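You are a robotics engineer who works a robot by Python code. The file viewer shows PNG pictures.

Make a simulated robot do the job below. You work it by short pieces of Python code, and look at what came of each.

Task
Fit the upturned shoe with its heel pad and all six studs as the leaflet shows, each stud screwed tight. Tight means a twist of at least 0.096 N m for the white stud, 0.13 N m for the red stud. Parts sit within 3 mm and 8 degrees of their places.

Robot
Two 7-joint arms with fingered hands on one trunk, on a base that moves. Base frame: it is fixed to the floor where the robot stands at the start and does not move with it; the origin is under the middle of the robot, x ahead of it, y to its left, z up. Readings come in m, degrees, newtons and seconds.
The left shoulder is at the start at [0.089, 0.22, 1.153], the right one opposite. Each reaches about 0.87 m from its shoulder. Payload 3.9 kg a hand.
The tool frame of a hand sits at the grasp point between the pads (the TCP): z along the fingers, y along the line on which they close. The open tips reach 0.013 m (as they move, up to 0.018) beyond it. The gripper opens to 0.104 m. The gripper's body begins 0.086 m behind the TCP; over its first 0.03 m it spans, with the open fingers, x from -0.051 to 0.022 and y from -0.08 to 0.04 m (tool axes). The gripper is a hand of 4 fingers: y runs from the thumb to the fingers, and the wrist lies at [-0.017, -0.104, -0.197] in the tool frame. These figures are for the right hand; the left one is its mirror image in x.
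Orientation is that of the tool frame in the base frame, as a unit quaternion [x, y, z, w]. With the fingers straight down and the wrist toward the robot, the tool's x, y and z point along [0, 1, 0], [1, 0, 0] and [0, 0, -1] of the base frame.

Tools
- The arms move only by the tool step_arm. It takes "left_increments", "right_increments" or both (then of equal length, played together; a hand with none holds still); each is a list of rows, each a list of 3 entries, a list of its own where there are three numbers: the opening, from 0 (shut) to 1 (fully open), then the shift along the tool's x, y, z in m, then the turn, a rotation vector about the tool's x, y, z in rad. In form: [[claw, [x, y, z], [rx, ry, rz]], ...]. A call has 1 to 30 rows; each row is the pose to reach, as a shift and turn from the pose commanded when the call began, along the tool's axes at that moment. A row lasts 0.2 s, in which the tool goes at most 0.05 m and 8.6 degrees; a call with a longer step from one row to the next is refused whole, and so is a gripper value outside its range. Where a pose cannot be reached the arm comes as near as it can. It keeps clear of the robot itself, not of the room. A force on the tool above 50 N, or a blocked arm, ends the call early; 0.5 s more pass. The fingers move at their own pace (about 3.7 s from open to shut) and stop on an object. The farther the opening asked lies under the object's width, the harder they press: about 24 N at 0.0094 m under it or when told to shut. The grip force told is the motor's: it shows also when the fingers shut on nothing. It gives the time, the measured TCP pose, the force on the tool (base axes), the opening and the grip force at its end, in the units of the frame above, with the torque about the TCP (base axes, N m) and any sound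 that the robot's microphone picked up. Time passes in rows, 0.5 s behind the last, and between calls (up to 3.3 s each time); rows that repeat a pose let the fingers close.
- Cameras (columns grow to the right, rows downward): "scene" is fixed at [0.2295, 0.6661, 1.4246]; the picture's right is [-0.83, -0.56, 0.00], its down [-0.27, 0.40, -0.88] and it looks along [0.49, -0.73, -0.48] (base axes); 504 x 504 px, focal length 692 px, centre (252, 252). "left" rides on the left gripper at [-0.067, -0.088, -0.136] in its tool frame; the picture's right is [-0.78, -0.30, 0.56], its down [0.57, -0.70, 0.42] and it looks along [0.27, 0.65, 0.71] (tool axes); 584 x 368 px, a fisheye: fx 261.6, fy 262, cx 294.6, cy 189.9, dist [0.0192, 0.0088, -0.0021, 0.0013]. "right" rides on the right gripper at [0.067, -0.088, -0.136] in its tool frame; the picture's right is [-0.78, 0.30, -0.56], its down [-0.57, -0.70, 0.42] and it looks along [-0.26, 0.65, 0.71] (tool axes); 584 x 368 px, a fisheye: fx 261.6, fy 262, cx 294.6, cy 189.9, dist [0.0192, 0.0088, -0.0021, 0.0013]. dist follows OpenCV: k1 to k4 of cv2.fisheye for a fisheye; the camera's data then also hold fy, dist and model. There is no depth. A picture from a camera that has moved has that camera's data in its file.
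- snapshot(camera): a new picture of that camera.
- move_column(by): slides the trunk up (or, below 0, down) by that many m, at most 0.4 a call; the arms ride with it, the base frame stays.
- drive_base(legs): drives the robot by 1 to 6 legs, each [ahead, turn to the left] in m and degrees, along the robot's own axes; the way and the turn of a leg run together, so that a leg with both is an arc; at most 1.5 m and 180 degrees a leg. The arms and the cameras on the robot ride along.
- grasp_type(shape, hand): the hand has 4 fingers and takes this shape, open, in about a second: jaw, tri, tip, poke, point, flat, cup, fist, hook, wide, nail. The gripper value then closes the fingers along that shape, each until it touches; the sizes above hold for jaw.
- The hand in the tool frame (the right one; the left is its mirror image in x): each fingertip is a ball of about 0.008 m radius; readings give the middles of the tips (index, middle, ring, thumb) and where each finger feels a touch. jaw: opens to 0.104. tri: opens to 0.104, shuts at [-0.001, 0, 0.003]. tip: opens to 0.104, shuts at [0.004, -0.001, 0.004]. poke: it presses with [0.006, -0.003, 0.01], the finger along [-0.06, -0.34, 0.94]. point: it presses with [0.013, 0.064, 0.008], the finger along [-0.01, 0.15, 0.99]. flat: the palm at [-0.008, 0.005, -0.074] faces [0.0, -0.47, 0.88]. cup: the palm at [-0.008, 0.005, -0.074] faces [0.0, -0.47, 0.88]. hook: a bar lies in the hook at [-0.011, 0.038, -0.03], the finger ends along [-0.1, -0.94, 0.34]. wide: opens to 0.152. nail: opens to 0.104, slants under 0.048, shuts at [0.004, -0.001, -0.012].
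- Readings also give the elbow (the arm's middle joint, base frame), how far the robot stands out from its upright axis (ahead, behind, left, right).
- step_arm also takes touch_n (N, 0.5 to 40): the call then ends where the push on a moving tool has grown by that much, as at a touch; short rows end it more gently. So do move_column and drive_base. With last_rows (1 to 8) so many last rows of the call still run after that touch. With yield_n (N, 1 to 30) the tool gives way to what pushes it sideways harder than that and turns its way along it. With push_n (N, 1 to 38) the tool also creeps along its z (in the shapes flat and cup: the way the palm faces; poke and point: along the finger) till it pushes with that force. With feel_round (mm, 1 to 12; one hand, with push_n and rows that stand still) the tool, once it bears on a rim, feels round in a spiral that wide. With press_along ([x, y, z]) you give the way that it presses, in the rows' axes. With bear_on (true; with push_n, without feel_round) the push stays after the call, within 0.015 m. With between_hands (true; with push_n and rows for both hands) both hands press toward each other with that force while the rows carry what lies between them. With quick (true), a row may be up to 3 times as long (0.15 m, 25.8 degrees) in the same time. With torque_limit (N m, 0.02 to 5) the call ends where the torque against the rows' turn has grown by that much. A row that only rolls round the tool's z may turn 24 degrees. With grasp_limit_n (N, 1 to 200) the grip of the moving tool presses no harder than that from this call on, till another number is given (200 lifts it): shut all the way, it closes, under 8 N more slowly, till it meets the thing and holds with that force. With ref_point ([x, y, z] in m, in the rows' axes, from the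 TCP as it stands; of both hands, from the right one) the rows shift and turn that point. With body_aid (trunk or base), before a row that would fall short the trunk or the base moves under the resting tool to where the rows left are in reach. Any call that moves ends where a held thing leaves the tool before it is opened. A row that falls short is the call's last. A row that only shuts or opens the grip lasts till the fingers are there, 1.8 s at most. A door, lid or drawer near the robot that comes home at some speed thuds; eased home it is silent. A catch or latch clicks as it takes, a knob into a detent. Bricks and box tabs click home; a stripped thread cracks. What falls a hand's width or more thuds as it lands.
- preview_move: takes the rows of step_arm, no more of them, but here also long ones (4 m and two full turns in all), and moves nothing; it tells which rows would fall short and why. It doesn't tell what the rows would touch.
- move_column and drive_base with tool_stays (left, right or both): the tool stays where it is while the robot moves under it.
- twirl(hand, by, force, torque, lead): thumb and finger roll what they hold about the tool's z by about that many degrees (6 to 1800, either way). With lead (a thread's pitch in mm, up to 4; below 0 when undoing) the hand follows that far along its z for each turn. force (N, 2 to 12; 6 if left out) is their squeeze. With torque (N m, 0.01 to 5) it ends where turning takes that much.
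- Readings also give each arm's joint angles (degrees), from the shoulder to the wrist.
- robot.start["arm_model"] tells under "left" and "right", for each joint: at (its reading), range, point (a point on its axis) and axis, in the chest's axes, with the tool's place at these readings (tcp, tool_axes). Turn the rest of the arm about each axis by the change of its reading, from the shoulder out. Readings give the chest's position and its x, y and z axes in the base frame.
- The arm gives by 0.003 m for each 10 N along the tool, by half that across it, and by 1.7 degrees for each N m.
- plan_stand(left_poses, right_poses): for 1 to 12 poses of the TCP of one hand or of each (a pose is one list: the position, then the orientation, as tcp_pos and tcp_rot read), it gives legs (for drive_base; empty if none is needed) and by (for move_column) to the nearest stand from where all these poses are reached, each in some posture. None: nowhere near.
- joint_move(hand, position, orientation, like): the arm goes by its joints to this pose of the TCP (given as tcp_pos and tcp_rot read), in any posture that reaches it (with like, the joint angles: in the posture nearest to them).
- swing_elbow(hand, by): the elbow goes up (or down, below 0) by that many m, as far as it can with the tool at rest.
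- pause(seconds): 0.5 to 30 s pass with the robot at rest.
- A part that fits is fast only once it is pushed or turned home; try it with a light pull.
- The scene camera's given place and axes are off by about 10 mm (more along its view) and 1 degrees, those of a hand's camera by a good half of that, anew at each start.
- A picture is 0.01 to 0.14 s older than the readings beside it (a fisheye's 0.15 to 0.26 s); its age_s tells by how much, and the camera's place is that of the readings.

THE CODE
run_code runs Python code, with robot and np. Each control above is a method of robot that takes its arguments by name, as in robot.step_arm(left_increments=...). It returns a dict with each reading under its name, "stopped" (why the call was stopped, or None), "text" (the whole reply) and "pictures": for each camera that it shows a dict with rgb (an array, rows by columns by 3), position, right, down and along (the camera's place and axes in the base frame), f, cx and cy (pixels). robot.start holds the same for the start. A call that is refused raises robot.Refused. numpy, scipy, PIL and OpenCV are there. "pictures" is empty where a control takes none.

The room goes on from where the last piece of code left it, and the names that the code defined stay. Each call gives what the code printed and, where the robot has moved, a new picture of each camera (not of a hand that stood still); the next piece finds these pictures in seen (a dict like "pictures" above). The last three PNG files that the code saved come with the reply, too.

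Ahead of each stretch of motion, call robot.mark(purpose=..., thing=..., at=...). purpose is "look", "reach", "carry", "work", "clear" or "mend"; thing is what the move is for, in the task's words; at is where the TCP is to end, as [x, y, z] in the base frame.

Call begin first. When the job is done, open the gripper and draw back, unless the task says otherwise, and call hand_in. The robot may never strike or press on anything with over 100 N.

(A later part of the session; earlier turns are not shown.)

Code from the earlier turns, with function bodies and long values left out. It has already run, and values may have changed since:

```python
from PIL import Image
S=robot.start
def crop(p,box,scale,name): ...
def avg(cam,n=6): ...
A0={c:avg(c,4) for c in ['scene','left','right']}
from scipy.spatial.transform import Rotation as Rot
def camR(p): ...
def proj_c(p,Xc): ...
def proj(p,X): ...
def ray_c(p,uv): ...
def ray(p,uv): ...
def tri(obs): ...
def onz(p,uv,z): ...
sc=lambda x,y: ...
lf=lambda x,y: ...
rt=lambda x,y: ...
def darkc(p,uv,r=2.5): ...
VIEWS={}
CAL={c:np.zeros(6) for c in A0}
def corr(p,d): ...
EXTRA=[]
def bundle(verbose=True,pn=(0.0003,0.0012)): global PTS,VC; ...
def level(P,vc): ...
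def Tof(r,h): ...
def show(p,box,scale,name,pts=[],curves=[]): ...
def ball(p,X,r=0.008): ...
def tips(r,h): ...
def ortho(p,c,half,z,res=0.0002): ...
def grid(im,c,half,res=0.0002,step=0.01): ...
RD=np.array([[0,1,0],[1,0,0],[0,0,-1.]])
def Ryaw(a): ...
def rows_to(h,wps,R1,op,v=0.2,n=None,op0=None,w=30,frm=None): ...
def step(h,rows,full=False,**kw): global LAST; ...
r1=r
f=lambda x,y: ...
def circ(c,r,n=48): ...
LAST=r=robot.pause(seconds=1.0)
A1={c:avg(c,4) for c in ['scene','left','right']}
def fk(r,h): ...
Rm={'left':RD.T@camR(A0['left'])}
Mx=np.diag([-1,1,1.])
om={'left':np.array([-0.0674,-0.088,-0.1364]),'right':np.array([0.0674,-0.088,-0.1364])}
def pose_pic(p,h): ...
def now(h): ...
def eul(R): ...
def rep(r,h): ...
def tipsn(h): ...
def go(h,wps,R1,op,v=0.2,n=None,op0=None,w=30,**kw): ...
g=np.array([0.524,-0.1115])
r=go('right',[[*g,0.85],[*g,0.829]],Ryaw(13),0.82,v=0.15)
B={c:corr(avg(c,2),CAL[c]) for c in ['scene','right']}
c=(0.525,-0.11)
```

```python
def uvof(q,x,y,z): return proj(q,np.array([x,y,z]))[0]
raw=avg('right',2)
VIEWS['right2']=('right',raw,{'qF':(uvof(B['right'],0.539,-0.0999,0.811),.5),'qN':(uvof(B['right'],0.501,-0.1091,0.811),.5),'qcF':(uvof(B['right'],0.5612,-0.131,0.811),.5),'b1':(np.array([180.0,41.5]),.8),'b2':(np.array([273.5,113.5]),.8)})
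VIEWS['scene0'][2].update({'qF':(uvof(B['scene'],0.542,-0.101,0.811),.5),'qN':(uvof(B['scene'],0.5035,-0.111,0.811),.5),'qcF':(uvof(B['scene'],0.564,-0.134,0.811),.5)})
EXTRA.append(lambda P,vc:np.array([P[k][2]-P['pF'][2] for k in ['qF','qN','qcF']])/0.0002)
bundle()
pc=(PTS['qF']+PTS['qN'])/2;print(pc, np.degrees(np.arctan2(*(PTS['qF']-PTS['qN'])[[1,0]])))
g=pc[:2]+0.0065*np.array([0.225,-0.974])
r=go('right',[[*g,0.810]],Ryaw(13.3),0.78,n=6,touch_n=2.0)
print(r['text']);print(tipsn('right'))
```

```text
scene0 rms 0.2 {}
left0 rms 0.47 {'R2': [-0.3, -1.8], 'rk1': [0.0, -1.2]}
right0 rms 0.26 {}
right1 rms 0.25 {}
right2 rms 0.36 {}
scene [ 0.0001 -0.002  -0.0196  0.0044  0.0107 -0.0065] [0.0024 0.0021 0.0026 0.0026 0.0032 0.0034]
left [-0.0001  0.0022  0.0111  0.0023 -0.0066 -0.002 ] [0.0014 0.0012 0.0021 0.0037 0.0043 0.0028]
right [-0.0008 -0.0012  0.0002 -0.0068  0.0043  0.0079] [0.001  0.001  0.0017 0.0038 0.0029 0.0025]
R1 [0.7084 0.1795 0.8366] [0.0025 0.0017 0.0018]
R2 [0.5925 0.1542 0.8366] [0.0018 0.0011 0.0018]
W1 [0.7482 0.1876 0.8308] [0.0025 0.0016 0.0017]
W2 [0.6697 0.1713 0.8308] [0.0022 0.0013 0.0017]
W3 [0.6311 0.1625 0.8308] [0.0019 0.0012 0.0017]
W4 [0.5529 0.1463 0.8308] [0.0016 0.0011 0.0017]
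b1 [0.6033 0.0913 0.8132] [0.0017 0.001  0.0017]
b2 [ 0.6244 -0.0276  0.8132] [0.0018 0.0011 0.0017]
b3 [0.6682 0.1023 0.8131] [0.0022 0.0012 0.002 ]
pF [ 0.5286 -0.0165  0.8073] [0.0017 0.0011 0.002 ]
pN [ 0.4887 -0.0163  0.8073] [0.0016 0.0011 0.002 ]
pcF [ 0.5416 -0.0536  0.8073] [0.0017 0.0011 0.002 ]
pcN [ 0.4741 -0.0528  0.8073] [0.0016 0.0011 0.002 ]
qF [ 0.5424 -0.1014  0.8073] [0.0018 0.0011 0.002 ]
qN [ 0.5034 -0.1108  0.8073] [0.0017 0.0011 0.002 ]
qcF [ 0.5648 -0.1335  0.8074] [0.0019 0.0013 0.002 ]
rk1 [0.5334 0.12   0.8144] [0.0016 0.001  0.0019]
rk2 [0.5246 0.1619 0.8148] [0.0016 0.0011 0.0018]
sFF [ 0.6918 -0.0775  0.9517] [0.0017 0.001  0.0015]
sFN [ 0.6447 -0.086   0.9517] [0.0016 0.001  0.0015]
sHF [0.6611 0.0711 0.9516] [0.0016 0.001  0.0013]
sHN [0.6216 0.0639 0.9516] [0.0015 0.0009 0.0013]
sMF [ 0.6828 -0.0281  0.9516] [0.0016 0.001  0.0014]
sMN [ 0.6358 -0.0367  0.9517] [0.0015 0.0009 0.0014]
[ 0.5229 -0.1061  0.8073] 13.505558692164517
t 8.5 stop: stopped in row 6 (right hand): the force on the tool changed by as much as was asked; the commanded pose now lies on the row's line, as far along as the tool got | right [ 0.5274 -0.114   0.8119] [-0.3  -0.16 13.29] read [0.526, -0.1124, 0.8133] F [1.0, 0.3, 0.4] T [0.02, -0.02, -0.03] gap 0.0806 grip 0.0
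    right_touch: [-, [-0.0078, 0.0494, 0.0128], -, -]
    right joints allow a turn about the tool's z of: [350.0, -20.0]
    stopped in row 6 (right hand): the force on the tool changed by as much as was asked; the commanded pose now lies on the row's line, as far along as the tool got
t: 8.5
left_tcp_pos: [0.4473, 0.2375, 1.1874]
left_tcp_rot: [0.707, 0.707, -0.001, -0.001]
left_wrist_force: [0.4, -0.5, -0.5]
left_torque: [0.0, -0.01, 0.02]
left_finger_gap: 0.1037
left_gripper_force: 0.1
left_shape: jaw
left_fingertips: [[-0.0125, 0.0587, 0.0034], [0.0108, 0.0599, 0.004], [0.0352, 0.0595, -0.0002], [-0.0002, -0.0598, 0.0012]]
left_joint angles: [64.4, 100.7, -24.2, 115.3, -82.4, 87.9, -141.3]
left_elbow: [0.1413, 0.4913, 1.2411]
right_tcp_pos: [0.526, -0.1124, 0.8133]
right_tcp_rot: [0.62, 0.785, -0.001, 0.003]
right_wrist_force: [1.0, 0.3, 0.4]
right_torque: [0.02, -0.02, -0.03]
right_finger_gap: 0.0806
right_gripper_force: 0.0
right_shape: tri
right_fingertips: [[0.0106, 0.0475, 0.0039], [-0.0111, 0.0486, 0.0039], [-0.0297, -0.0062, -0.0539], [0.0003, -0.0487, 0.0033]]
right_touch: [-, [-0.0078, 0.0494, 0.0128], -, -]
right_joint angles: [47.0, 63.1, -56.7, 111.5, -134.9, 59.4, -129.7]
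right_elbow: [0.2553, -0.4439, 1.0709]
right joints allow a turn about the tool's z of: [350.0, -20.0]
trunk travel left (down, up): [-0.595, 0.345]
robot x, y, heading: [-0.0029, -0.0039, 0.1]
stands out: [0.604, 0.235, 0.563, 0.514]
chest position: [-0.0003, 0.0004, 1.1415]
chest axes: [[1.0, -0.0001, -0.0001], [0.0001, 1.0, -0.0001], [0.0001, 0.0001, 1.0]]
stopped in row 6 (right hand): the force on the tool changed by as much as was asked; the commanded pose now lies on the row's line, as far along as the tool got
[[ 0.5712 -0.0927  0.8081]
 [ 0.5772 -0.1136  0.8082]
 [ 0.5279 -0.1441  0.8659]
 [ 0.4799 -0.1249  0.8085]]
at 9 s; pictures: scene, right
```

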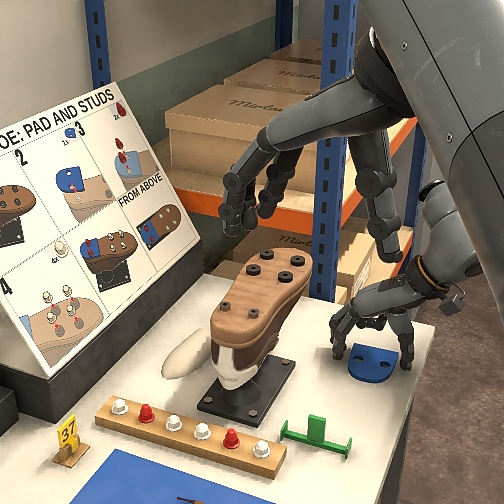

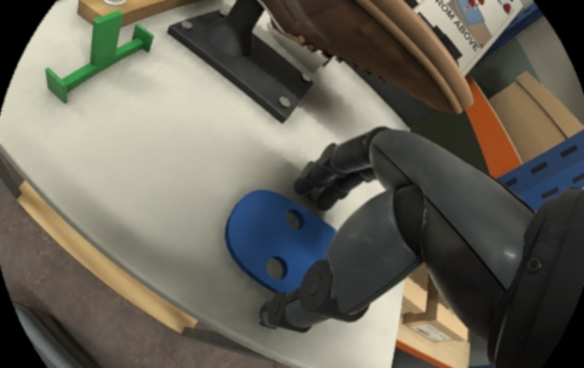

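```python
r=step('right',[[0.0,[0.0007,-0.002,0],[0,0,0]]]*3,grasp_limit_n=9,push_n=2)
print(r['right_fingertips']);print(tipsn('right'))
q=corr(avg('right',2),CAL['right']);show(q,(200,150,380,340),5,'a.png')
q=corr(avg('scene',2),CAL['scene']);show(q,(310,300,440,400),7,'b.png')
```

```text
t 9.6 stop: None | right [ 0.5226 -0.1132  0.813 ] [-0.34 -0.03 13.45] read [0.5239, -0.1135, 0.8132] F [0.2, 0.5, 1.1] T [-0.01, -0.02, 0.0] gap 0.063 grip 9.3
    left_mean force: [0.08, -0.14, -0.06]
    right_mean force: [0.38, 0.32, 0.92]
    right_touch: [[0.01, 0.033, 0.0065], [-0.0096, 0.0362, 0.0078], -, [-0.0001, -0.0338, 0.0069]]
    right joints allow a turn about the tool's z of: [350.0, -20.0]
[[0.0098, 0.0386, 0.0041], [-0.011, 0.0402, 0.0044], [-0.0297, -0.0062, -0.0539], [-0.0001, -0.0393, 0.0033]]
[[ 0.5579 -0.0947  0.8089]
 [ 0.5643 -0.1145  0.8087]
 [ 0.5234 -0.1432  0.8671]
 [ 0.4844 -0.1224  0.8097]]
at 10 s; pictures: scene, right, a.png, b.png
```

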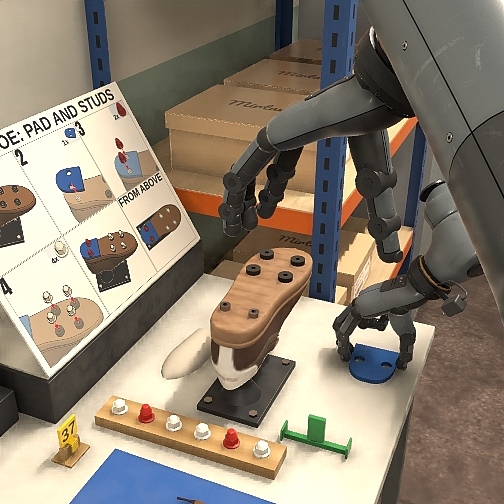

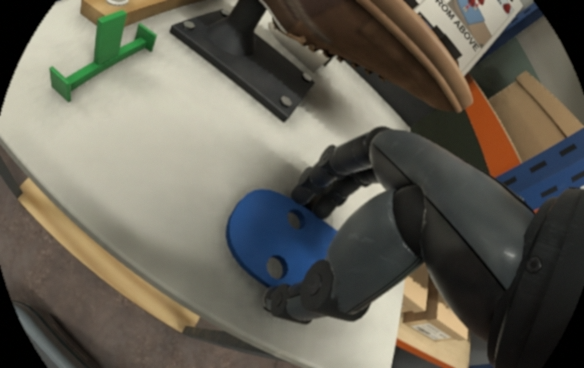

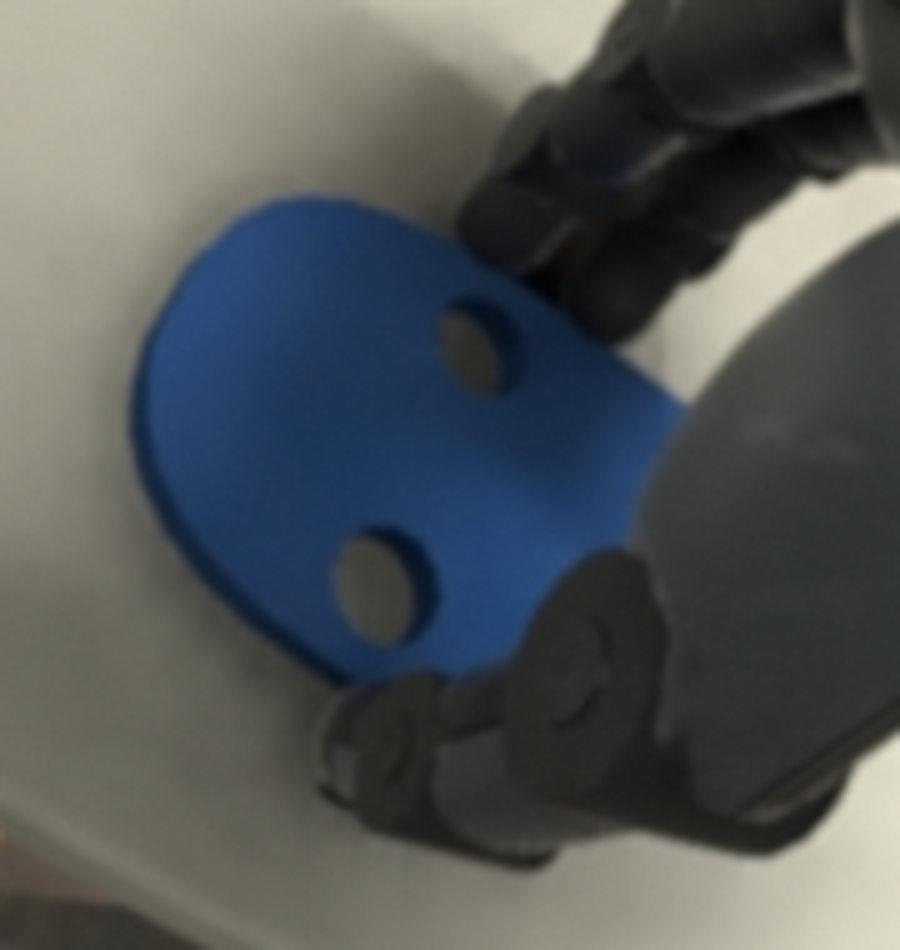

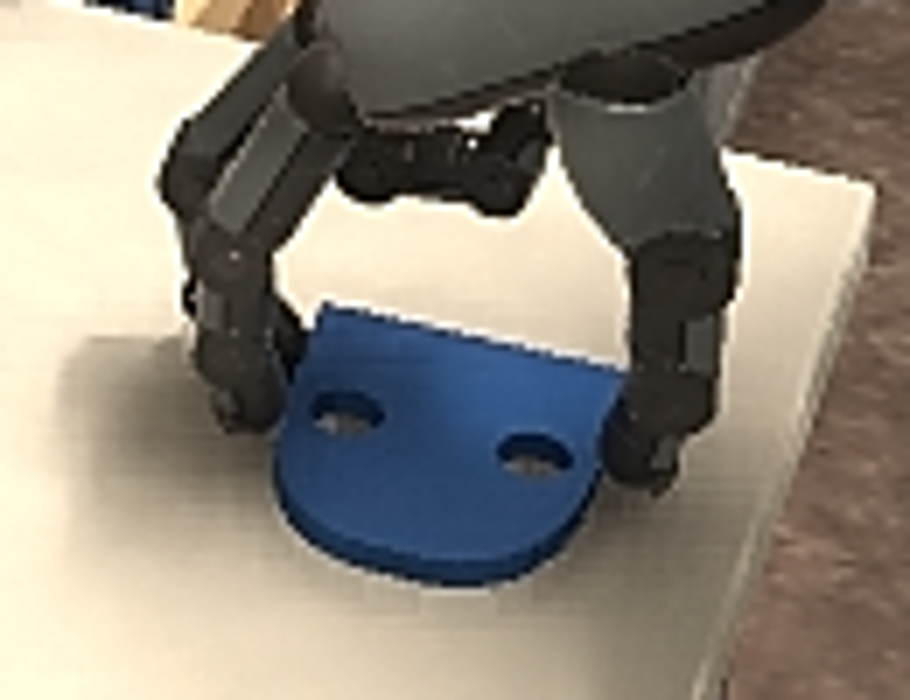

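```python
Gpad=avg('right',3)
robot.mark(purpose='carry',thing='heel pad',at=[0.642,0.061,0.957])
t,R=now('right')
r=go('right',[t+[0,0.003,0.03]],Ryaw(13),0.0,n=4)
q=corr(avg('right',2),CAL['right']);show(q,(200,150,380,340),5,'a.png')
q=corr(avg('scene',2),CAL['scene']);show(q,(310,280,440,380),7,'b.png')
```

```text
t 10.6 stop: stopped in row 4 (right hand): the held thing left the tool; the commanded pose is now the measured one | right [ 0.5229 -0.1111  0.84  ] [ 0.12  0.18 12.81] read [0.5231, -0.1106, 0.8405] F [0.6, -1.0, 0.2] T [0.0, 0.01, 0.06] gap 0.0436 grip 0.1
    right joints allow a turn about the tool's z of: [320.0, -20.0]
    stopped in row 4 (right hand): the held thing left the tool; the commanded pose is now the measured one
at 12 s; pictures: scene, right, a.png, b.png
```

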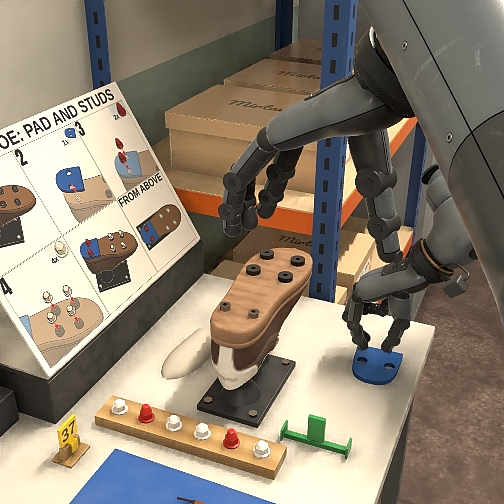

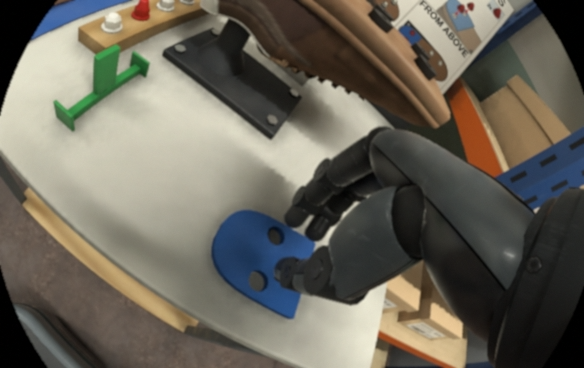

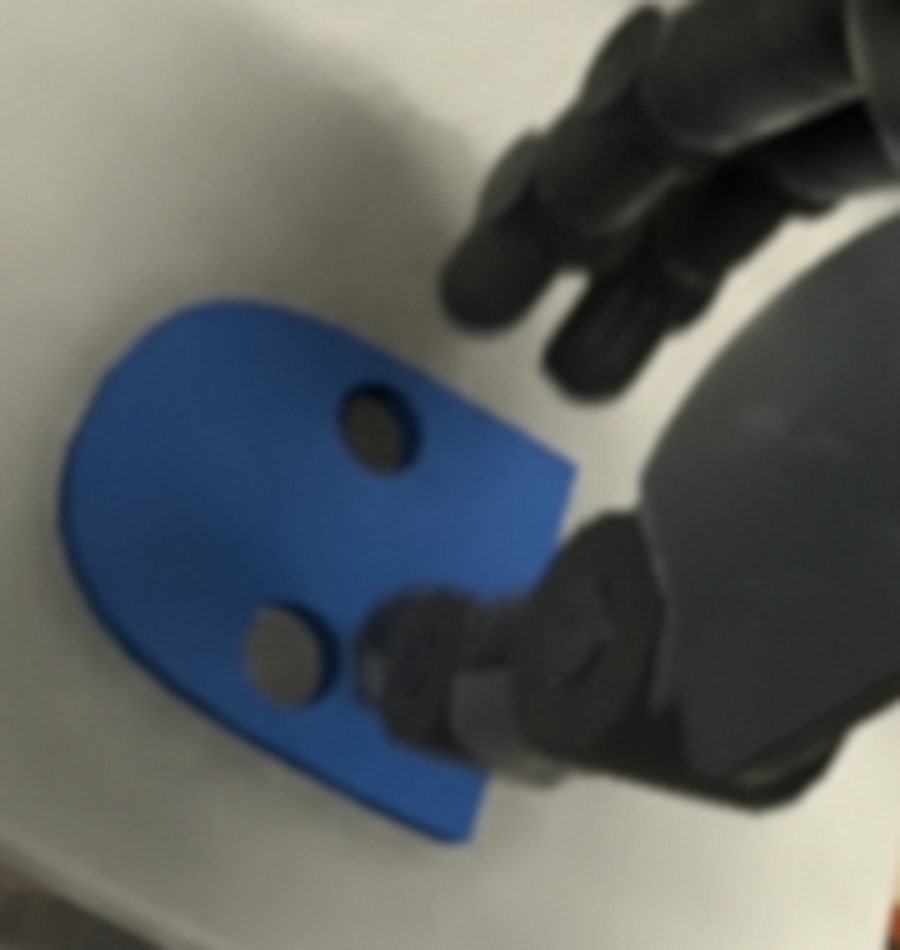

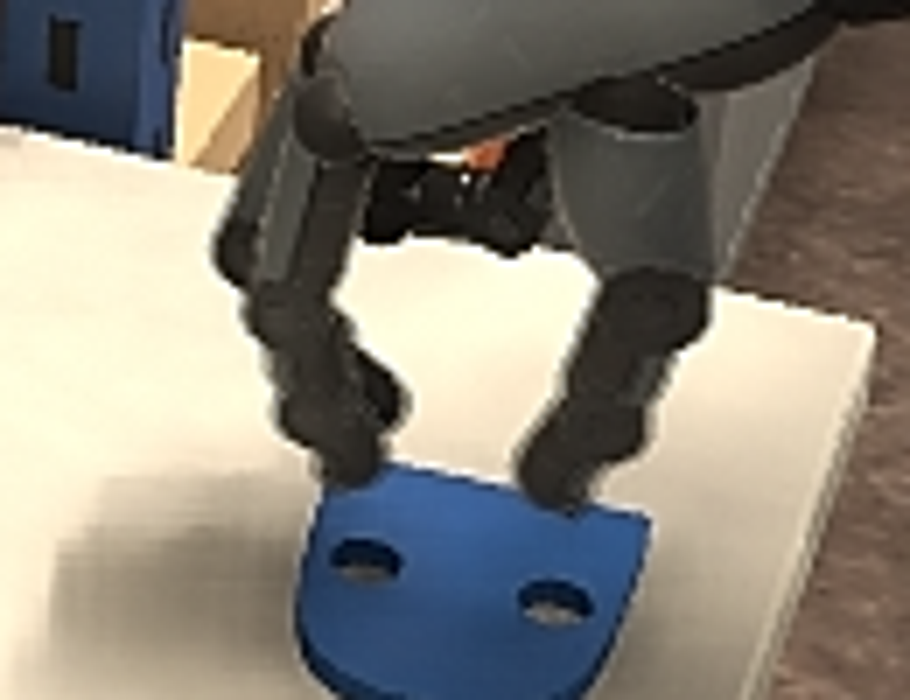

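```python
EXTRA.append(lambda P,vc:(P['pF'][2]-0.806)/0.0007)
bundle(False);print(CAL);print({k:PTS[k] for k in ['sHF','sHN','qF','qN']})
B={c:corr(avg(c,2),CAL[c]) for c in ['scene','right']}
c=(0.52,-0.11)
Image.fromarray(np.hstack([grid(ortho(B[n],c,0.06,0.806,res=0.0002),c,0.06,res=0.0002) for n in B])).save('b.png')
print(now('right'))
```

```text
scene0 rms 0.19 {}
left0 rms 0.47 {'R2': [-0.3, -1.8], 'rk1': [0.1, -1.2]}
right0 rms 0.27 {}
right1 rms 0.25 {}
right2 rms 0.33 {}
{'scene': array([ 0.0005, -0.0021, -0.0201,  0.0038,  0.0098, -0.0056]), 'left': array([ 0.    ,  0.0022,  0.0115,  0.0025, -0.007 , -0.0019]), 'right': array([-0.001 , -0.0011,  0.0009, -0.0066,  0.0045,  0.0081])}
{'sHF': array([0.6617, 0.0711, 0.9509]), 'sHN': array([0.6222, 0.0639, 0.9509]), 'qF': array([ 0.5431, -0.1017,  0.8061]), 'qN': array([ 0.504 , -0.111 ,  0.8062])}
(array([ 0.523 , -0.1111,  0.8399]), array([[-0.222 ,  0.975 , -0.0043],
       [ 0.9751,  0.222 ,  0.0018],
       [ 0.0027, -0.0038, -1.    ]]))
at 12 s; pictures: b.png
```

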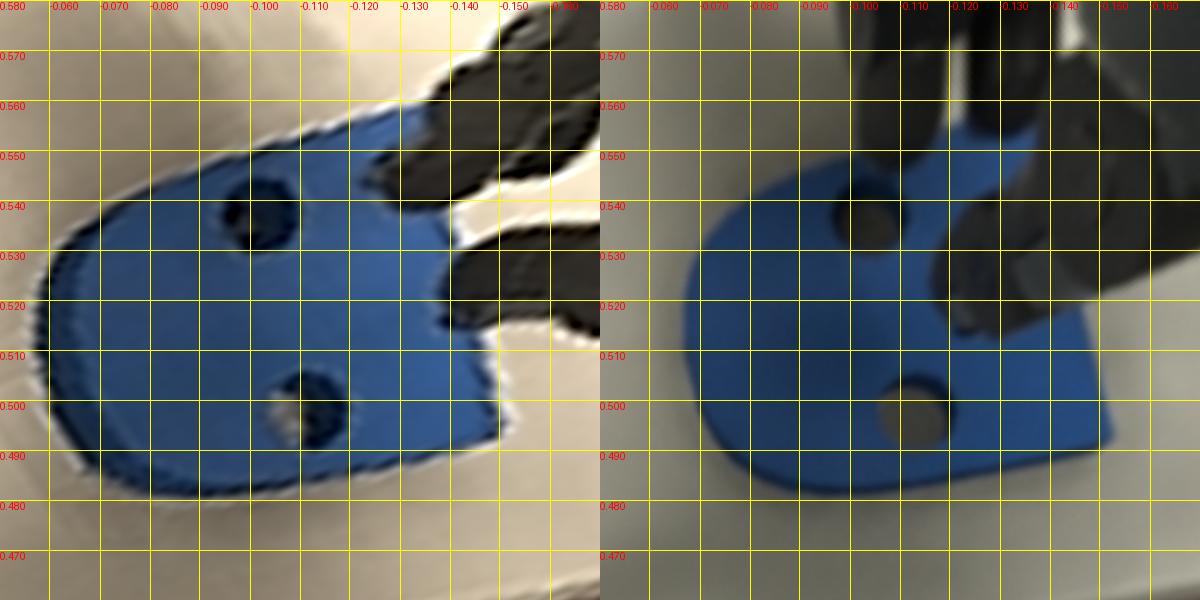

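```python
g=np.array([0.5191,-0.1146])
robot.mark(purpose='mend',thing='heel pad',at=[g[0],g[1],0.811])
Rg=Ryaw(13.8)@Rot.from_euler('x',-0.7,degrees=True).as_matrix()
r=go('right',[[*g,0.822]],Rg,0.72,n=9)
if r['right_finger_gap']>0.071:
    t,R=now('right');d=R.T@np.r_[g-t[:2],-0.009]
    r=step('right',[[0.72,(d*k).tolist(),[0,0,0]] for k in (.5,.9,1,1,1)],push_n=6)
print(r['right_fingertips']);print(tipsn('right'))
q=corr(avg('right',2),CAL['right']);show(q,(200,150,380,340),5,'a.png')
q=corr(avg('scene',2),CAL['scene']);show(q,(310,300,440,400),7,'b.png')
```

```text
t 14.8 stop: None | right [ 0.5189 -0.1146  0.822 ] [ 0.05 -0.96 13.91] read [0.5203, -0.1142, 0.8225] F [-0.4, 0.1, 0.2] T [0.03, -0.04, -0.01] gap 0.0758 grip 0.1
    right joints allow a turn about the tool's z of: [320.0, -20.0]
t 16.0 stop: None | right [ 0.5198 -0.114   0.8129] [ 0.15 -0.83 13.93] read [0.5194, -0.1136, 0.8123] F [1.0, -0.9, 6.8] T [-0.05, 0.19, -0.02] gap 0.0751 grip 0.0
    left_mean force: [-0.16, 0.12, 0.22]
    right_mean force: [0.75, -1.01, 8.32]
    right_touch: [-, [-0.0106, 0.0446, 0.0132], -, [0.0036, -0.0527, 0.0119]]
    right joints allow a turn about the tool's z of: [330.0, -20.0]
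[[0.0109, 0.0449, 0.0044], [-0.0111, 0.0457, 0.0037], [-0.0303, -0.0071, -0.0538], [-0.0008, -0.0466, 0.0025]]
[[ 0.5608 -0.0926  0.8092]
 [ 0.5668 -0.1138  0.8099]
 [ 0.5195 -0.1455  0.8665]
 [ 0.4748 -0.126   0.8097]]
at 16 s; pictures: scene, right, a.png, b.png
```

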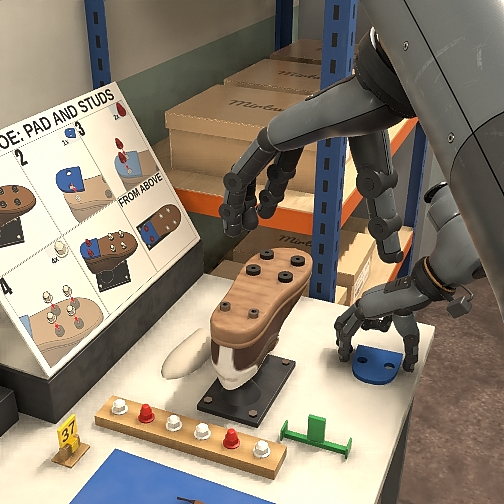

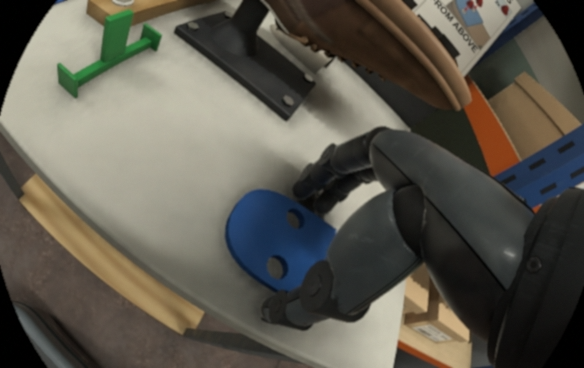

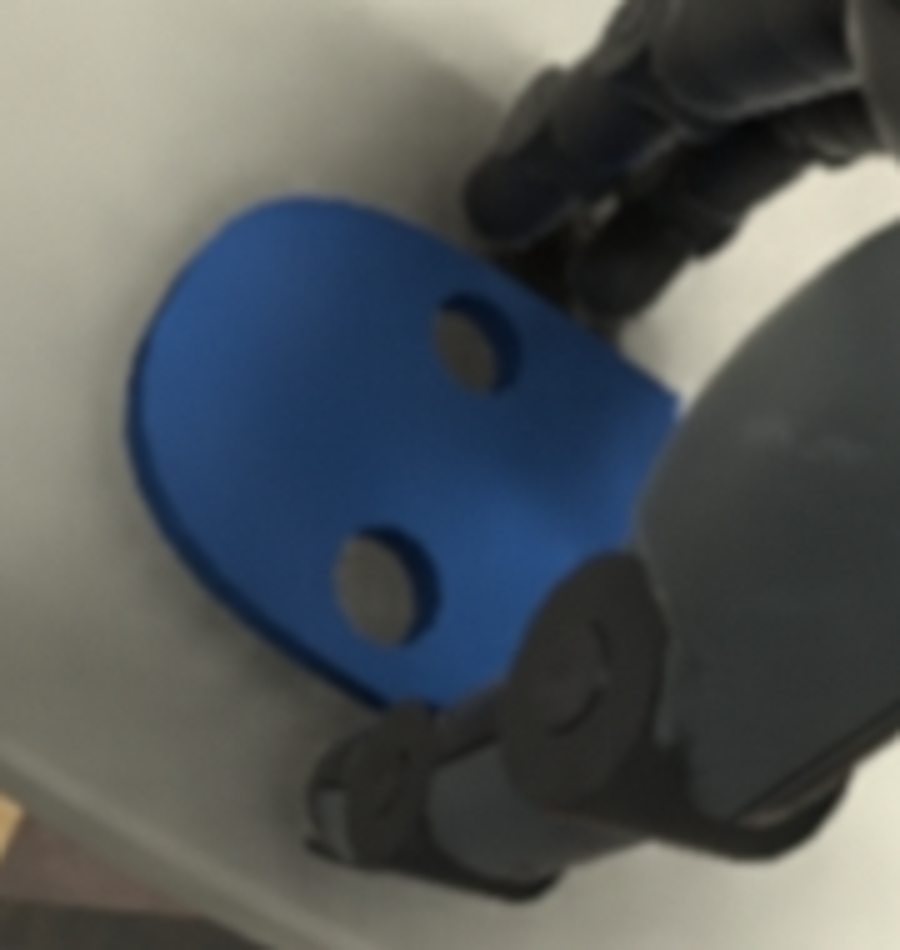

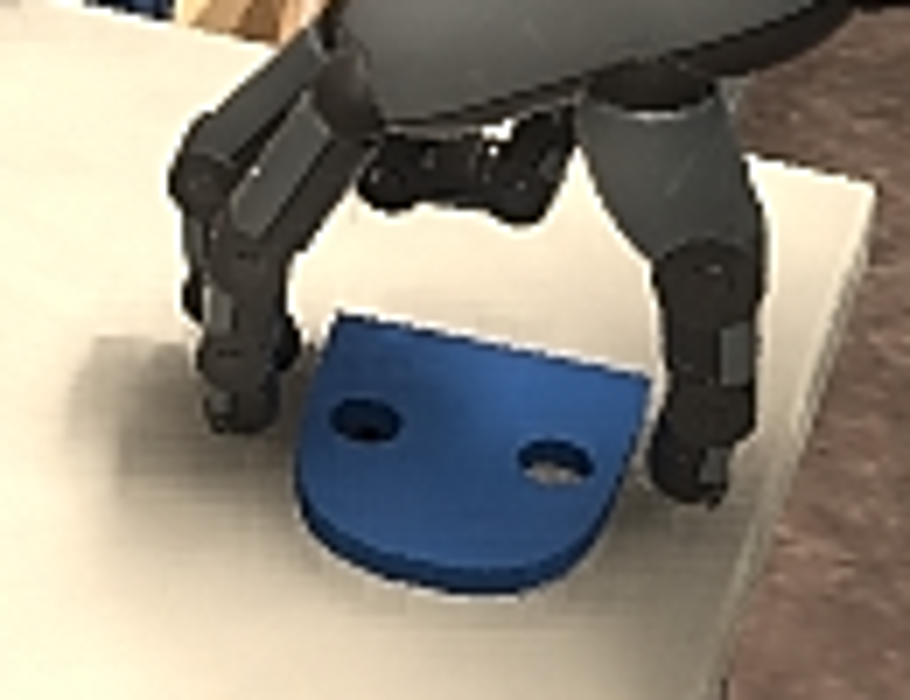

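```python
B={c:corr(avg(c,2),CAL[c]) for c in ['scene','right']}
c=(0.48,-0.12)
Image.fromarray(np.hstack([grid(ortho(q,c,0.075,0.8003,res=0.0003),c,0.075,res=0.0003) for q in [B['scene'],B['right'],VC['right0']]])).save('b.png')
q=B['scene'];show(q,(310,300,440,400),8,'a.png',curves=[ball(q,X) for X in tipsn('right')])
```

```text
at 16 s; pictures: b.png, a.png
```

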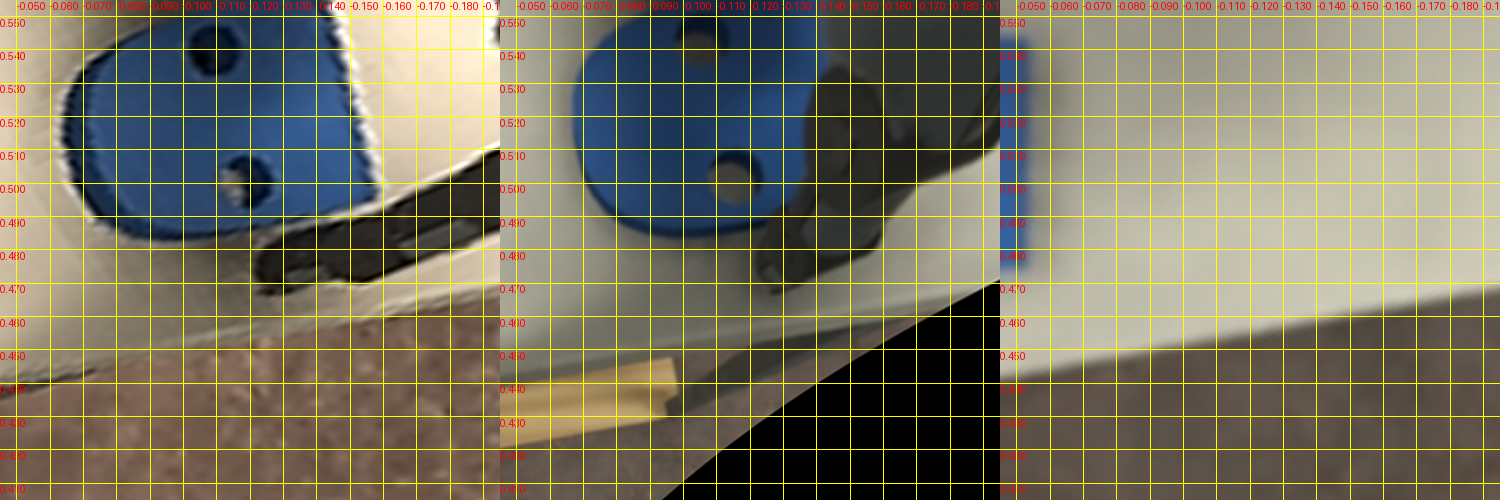

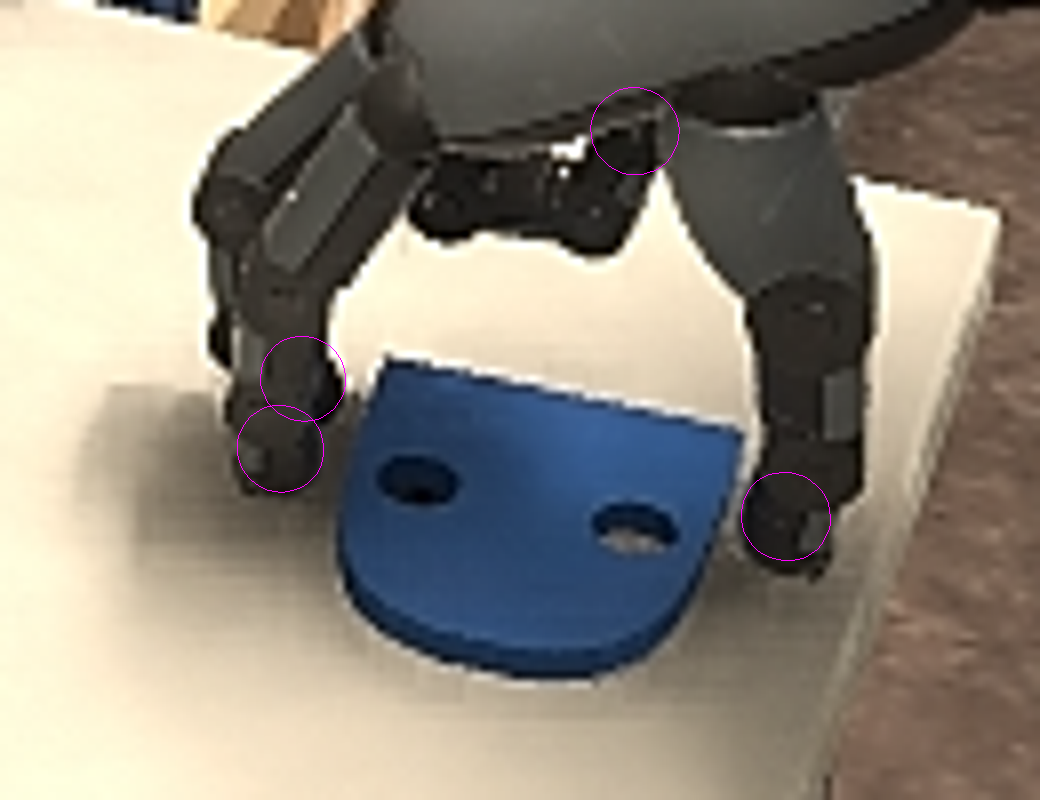

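```python
t,R=now('right')
u=np.array([np.cos(np.radians(11)),np.sin(np.radians(11)),0])
robot.mark(purpose='mend',thing='heel pad',at=(t-0.036*u-[0,0,0.004]).tolist())
R1=Ryaw(11)@Rot.from_euler('x',-0.7,degrees=True).as_matrix()
R2=Ryaw(11)@Rot.from_euler('x',-6.5,degrees=True).as_matrix()
def row(R,t,X,Rn,op): return [float(op),(R.T@(np.array(X)-t)).tolist(),Rot.from_matrix(R.T@Rn).as_rotvec().tolist()]
def mixR(Ra,Rb,k): return Ra@Rot.from_rotvec(Rot.from_matrix(Ra.T@Rb).as_rotvec()*k).as_matrix()
up=np.array([0,0,0.0026])
rows=[row(R,t,t+up-0.036*k*u,mixR(R,R1,k),0.68) for k in (0.02,0.12,0.3,0.52,0.74,0.9,0.98)]
rows+=[row(R,t,t+up-0.036*u-[0,0,0.0042*k],mixR(R1,R2,k),0.68) for k in (0.35,0.8,1)]
r=step('right',rows)
print(r['right_fingertips']);print(tipsn('right'))
q=corr(avg('right',2),CAL['right']);show(q,(200,150,380,340),5,'a.png')
q=corr(avg('scene',2),CAL['scene']);show(q,(330,300,460,400),8,'b.png')
```

```text
t 17.5 stop: stopped in row 4 (right hand): the held thing left the tool; the commanded pose is now the measured one | right [ 0.5082 -0.1167  0.8132] [ 0.05 -0.58 12.92] read [0.508, -0.1162, 0.8116] F [0.6, 0.2, 0.4] T [0.02, -0.03, 0.01] gap 0.0732 grip 0.0
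    right_touch: [-, [-0.011, 0.0444, 0.0128], -, -]
    right joints allow a turn about the tool's z of: [320.0, -30.0]
    stopped in row 4 (right hand): the held thing left the tool; the commanded pose is now the measured one
[[0.0115, 0.0435, 0.0047], [-0.0105, 0.0443, 0.0046], [-0.0303, -0.0071, -0.0538], [0.0006, -0.0453, 0.0036]]
[[ 0.548  -0.0957  0.809 ]
 [ 0.5537 -0.117   0.8091]
 [ 0.5075 -0.148   0.8669]
 [ 0.4639 -0.1262  0.8092]]
at 18 s; pictures: scene, right, a.png, b.png
```

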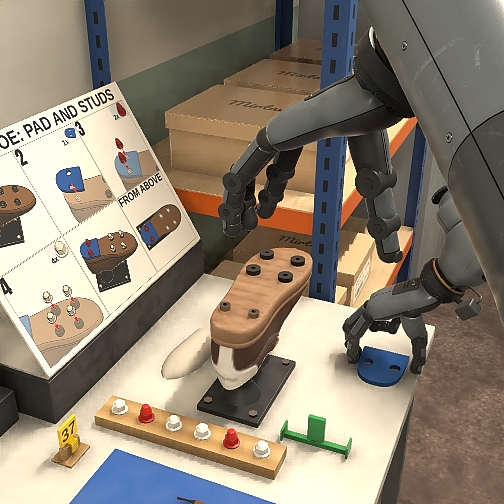

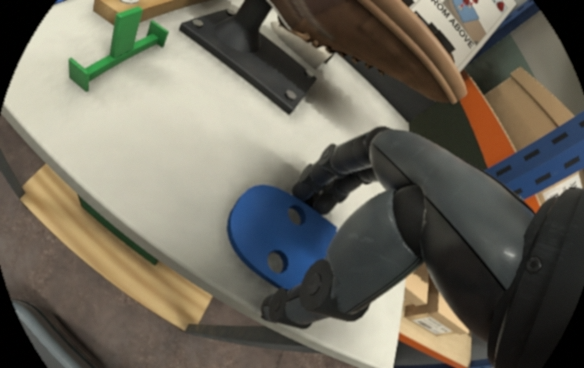

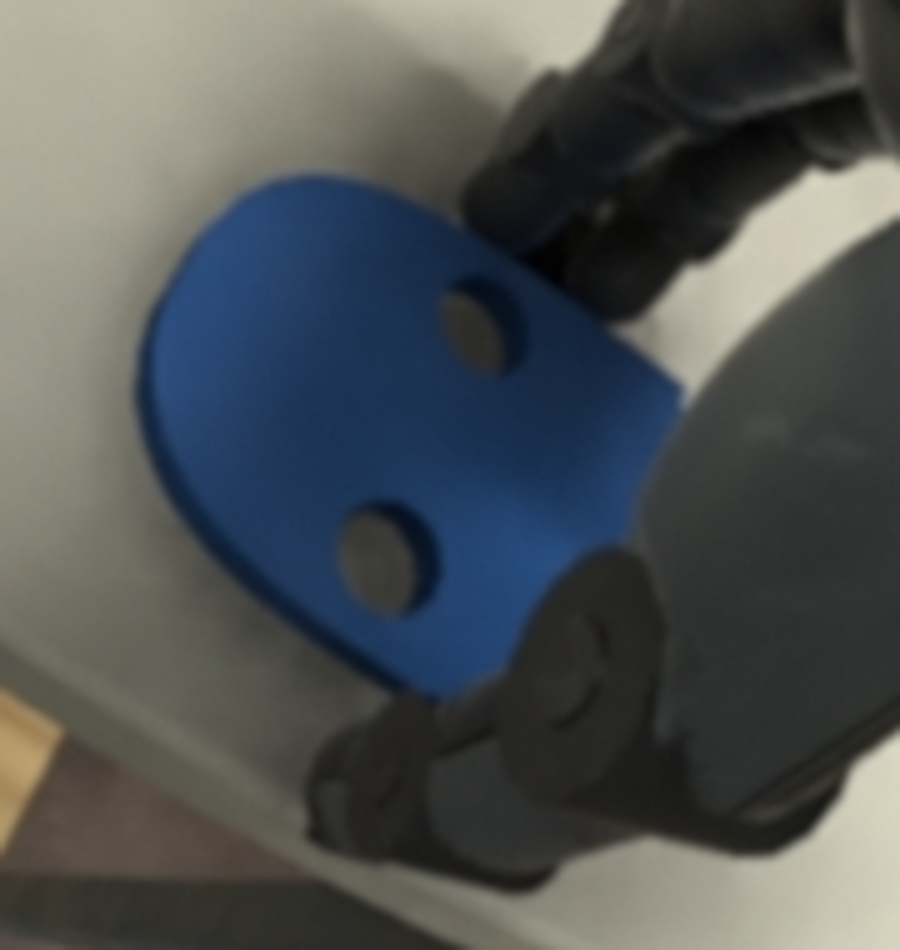

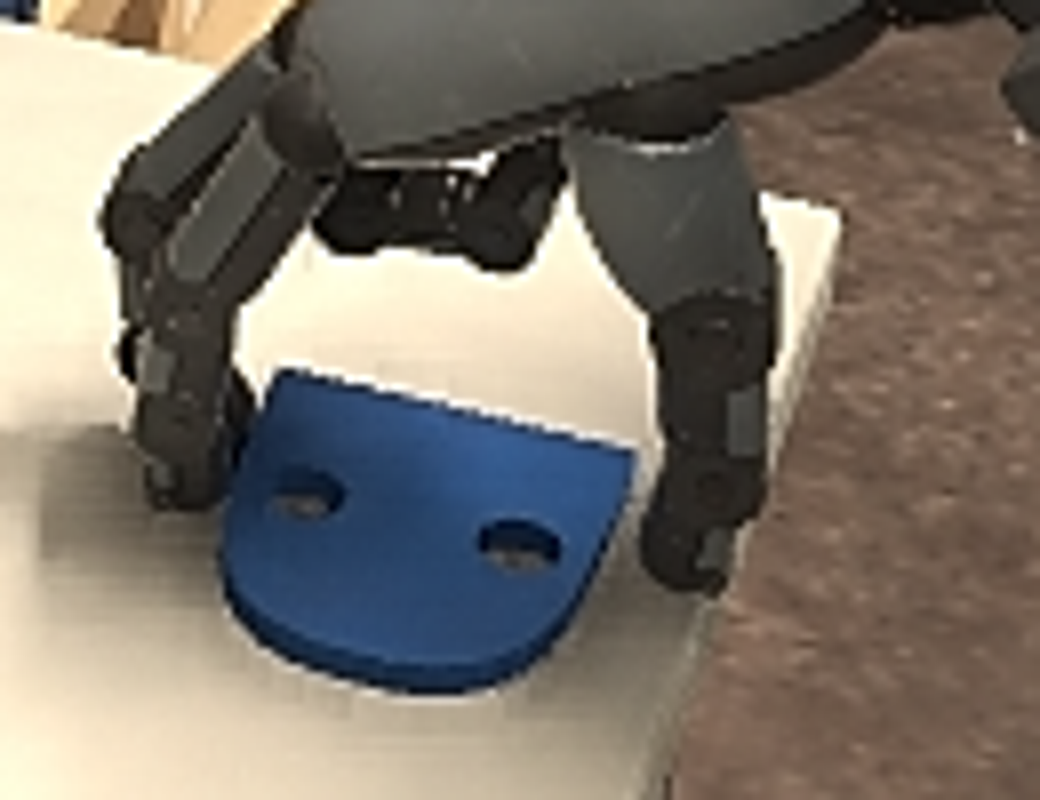

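```python
t,R=now('right')
up=np.array([0,0,0.0002])
rows=[row(R,t,t+up-0.028*k*u,mixR(R,R1,k),0.68) for k in (0.1,0.35,0.65,0.9,1)]
rows+=[row(R,t,t+up-0.028*u-[0,0,0.0042*k],mixR(R1,R2,k),0.68) for k in (0.35,0.8,1)]
r=step('right',rows)
print(r['right_fingertips']);print(tipsn('right'))
q=corr(avg('right',2),CAL['right']);show(q,(200,150,380,340),5,'a.png')
q=corr(avg('scene',2),CAL['scene']);show(q,(330,300,460,420),8,'b.png')
```

```text
t 19.6 stop: None | right [ 0.48   -0.121   0.8087] [ 0.13 -6.56 11.  ] read [0.4796, -0.121, 0.8091] F [-0.6, 0.1, 0.2] T [0.03, 0.01, -0.01] gap 0.0729 grip 0.1
    right joints allow a turn about the tool's z of: [350.0, -30.0]
[[0.0113, 0.0439, 0.0047], [-0.0114, 0.0429, 0.0038], [-0.0303, -0.0071, -0.0538], [0.0006, -0.0453, 0.0036]]
[[ 0.5212 -0.1015  0.8091]
 [ 0.5245 -0.124   0.8098]
 [ 0.4729 -0.1534  0.8613]
 [ 0.4361 -0.1289  0.7999]]
at 20 s; pictures: scene, right, a.png, b.png
```

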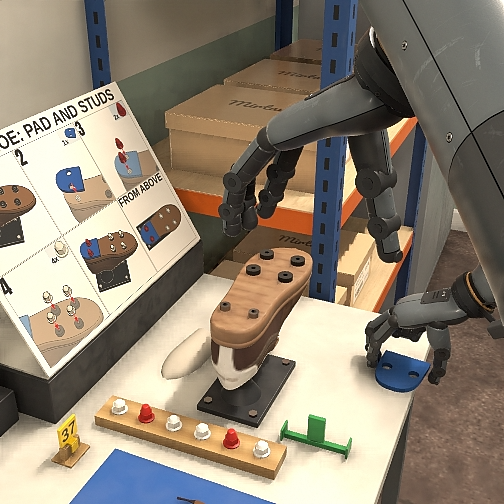

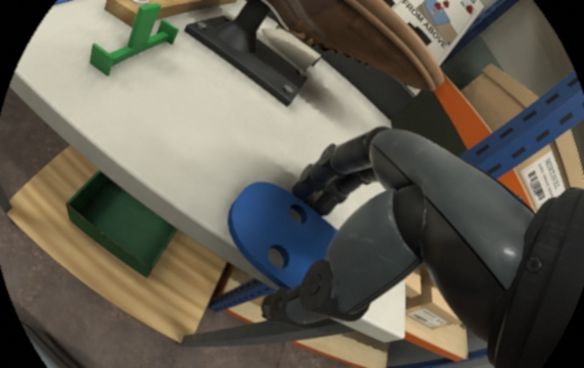

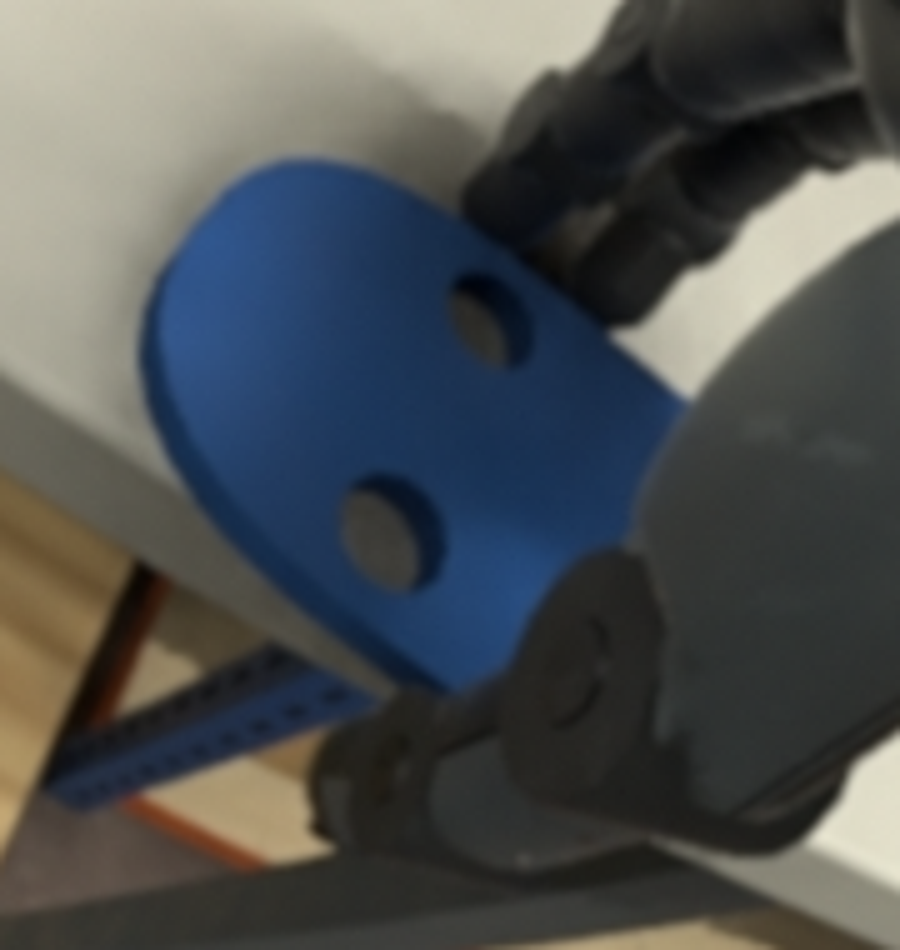

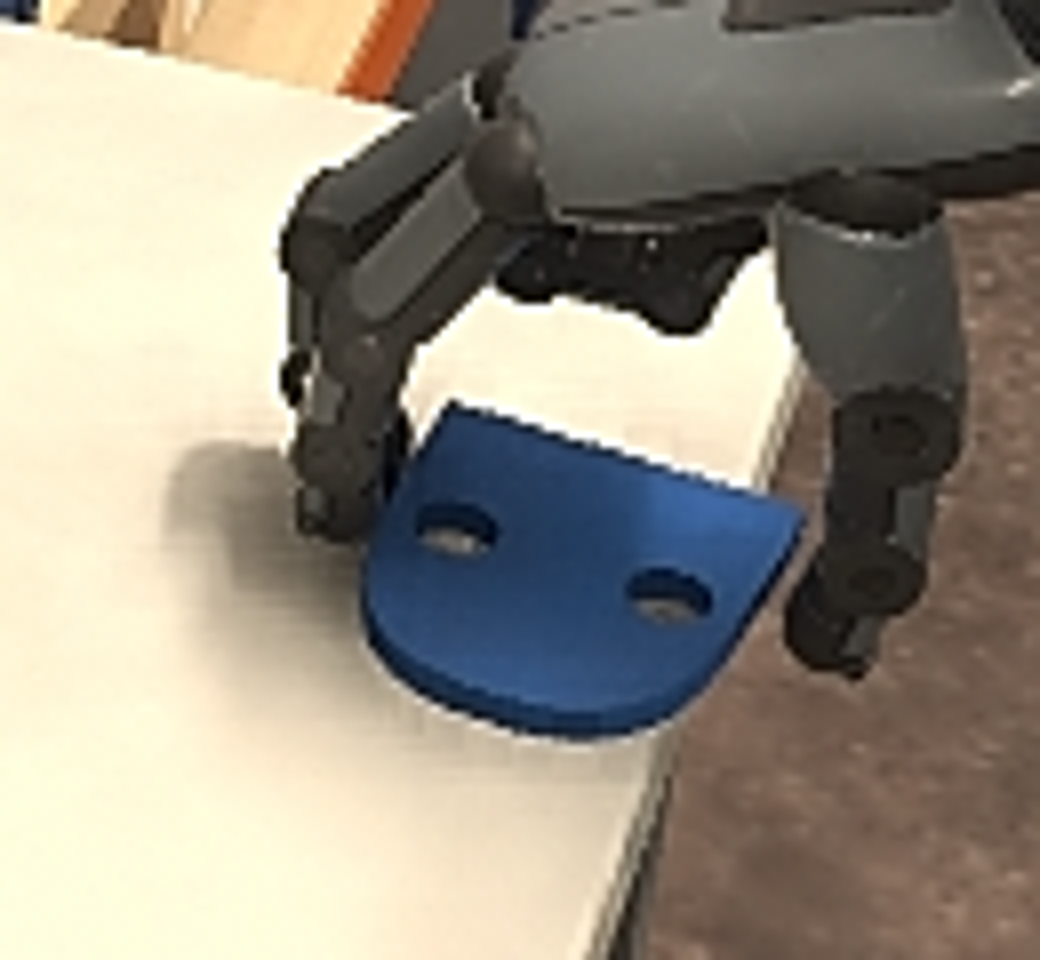

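```python
rows=[[0.68,[0,0.001,0.0008],[0,0,0]],[0.68,[0,0.002,0.0012],[0,0,0]]]+[[0.52,[0,0.002,0.0012],[0,0,0]]]*3
r=step('right',rows,grasp_limit_n=5,push_n=3)
print(r['right_fingertips']);print(tipsn('right'))
q=corr(avg('right',2),CAL['right']);show(q,(200,150,380,340),5,'a.png')
q=corr(avg('scene',2),CAL['scene']);show(q,(330,300,460,420),8,'b.png')
```

```text
t 21.7 stop: None | right [ 0.4842 -0.1203  0.8083] [ 0.   -6.96 11.12] read [0.4836, -0.12, 0.8076] F [0.3, -0.2, 4.3] T [-0.02, -0.17, 0.01] gap 0.0643 grip 5.0
    left_mean force: [0.2, 0.19, 0.03]
    right_mean force: [1.27, 0.46, 3.22]
    right_touch: [[0.01, 0.0332, 0.0052], [-0.0109, 0.0378, 0.0115], -, [-0.0017, -0.0349, 0.0032]]
    right joints allow a turn about the tool's z of: [350.0, -30.0]
[[0.0101, 0.0403, 0.0036], [-0.0111, 0.0395, 0.0038], [-0.0302, -0.0063, -0.0603], [-0.0002, -0.041, 0.0033]]
[[ 0.522  -0.1026  0.8096]
 [ 0.5253 -0.1235  0.8093]
 [ 0.4767 -0.1526  0.8674]
 [ 0.4447 -0.1283  0.8   ]]
at 22 s; pictures: scene, right, a.png, b.png
```

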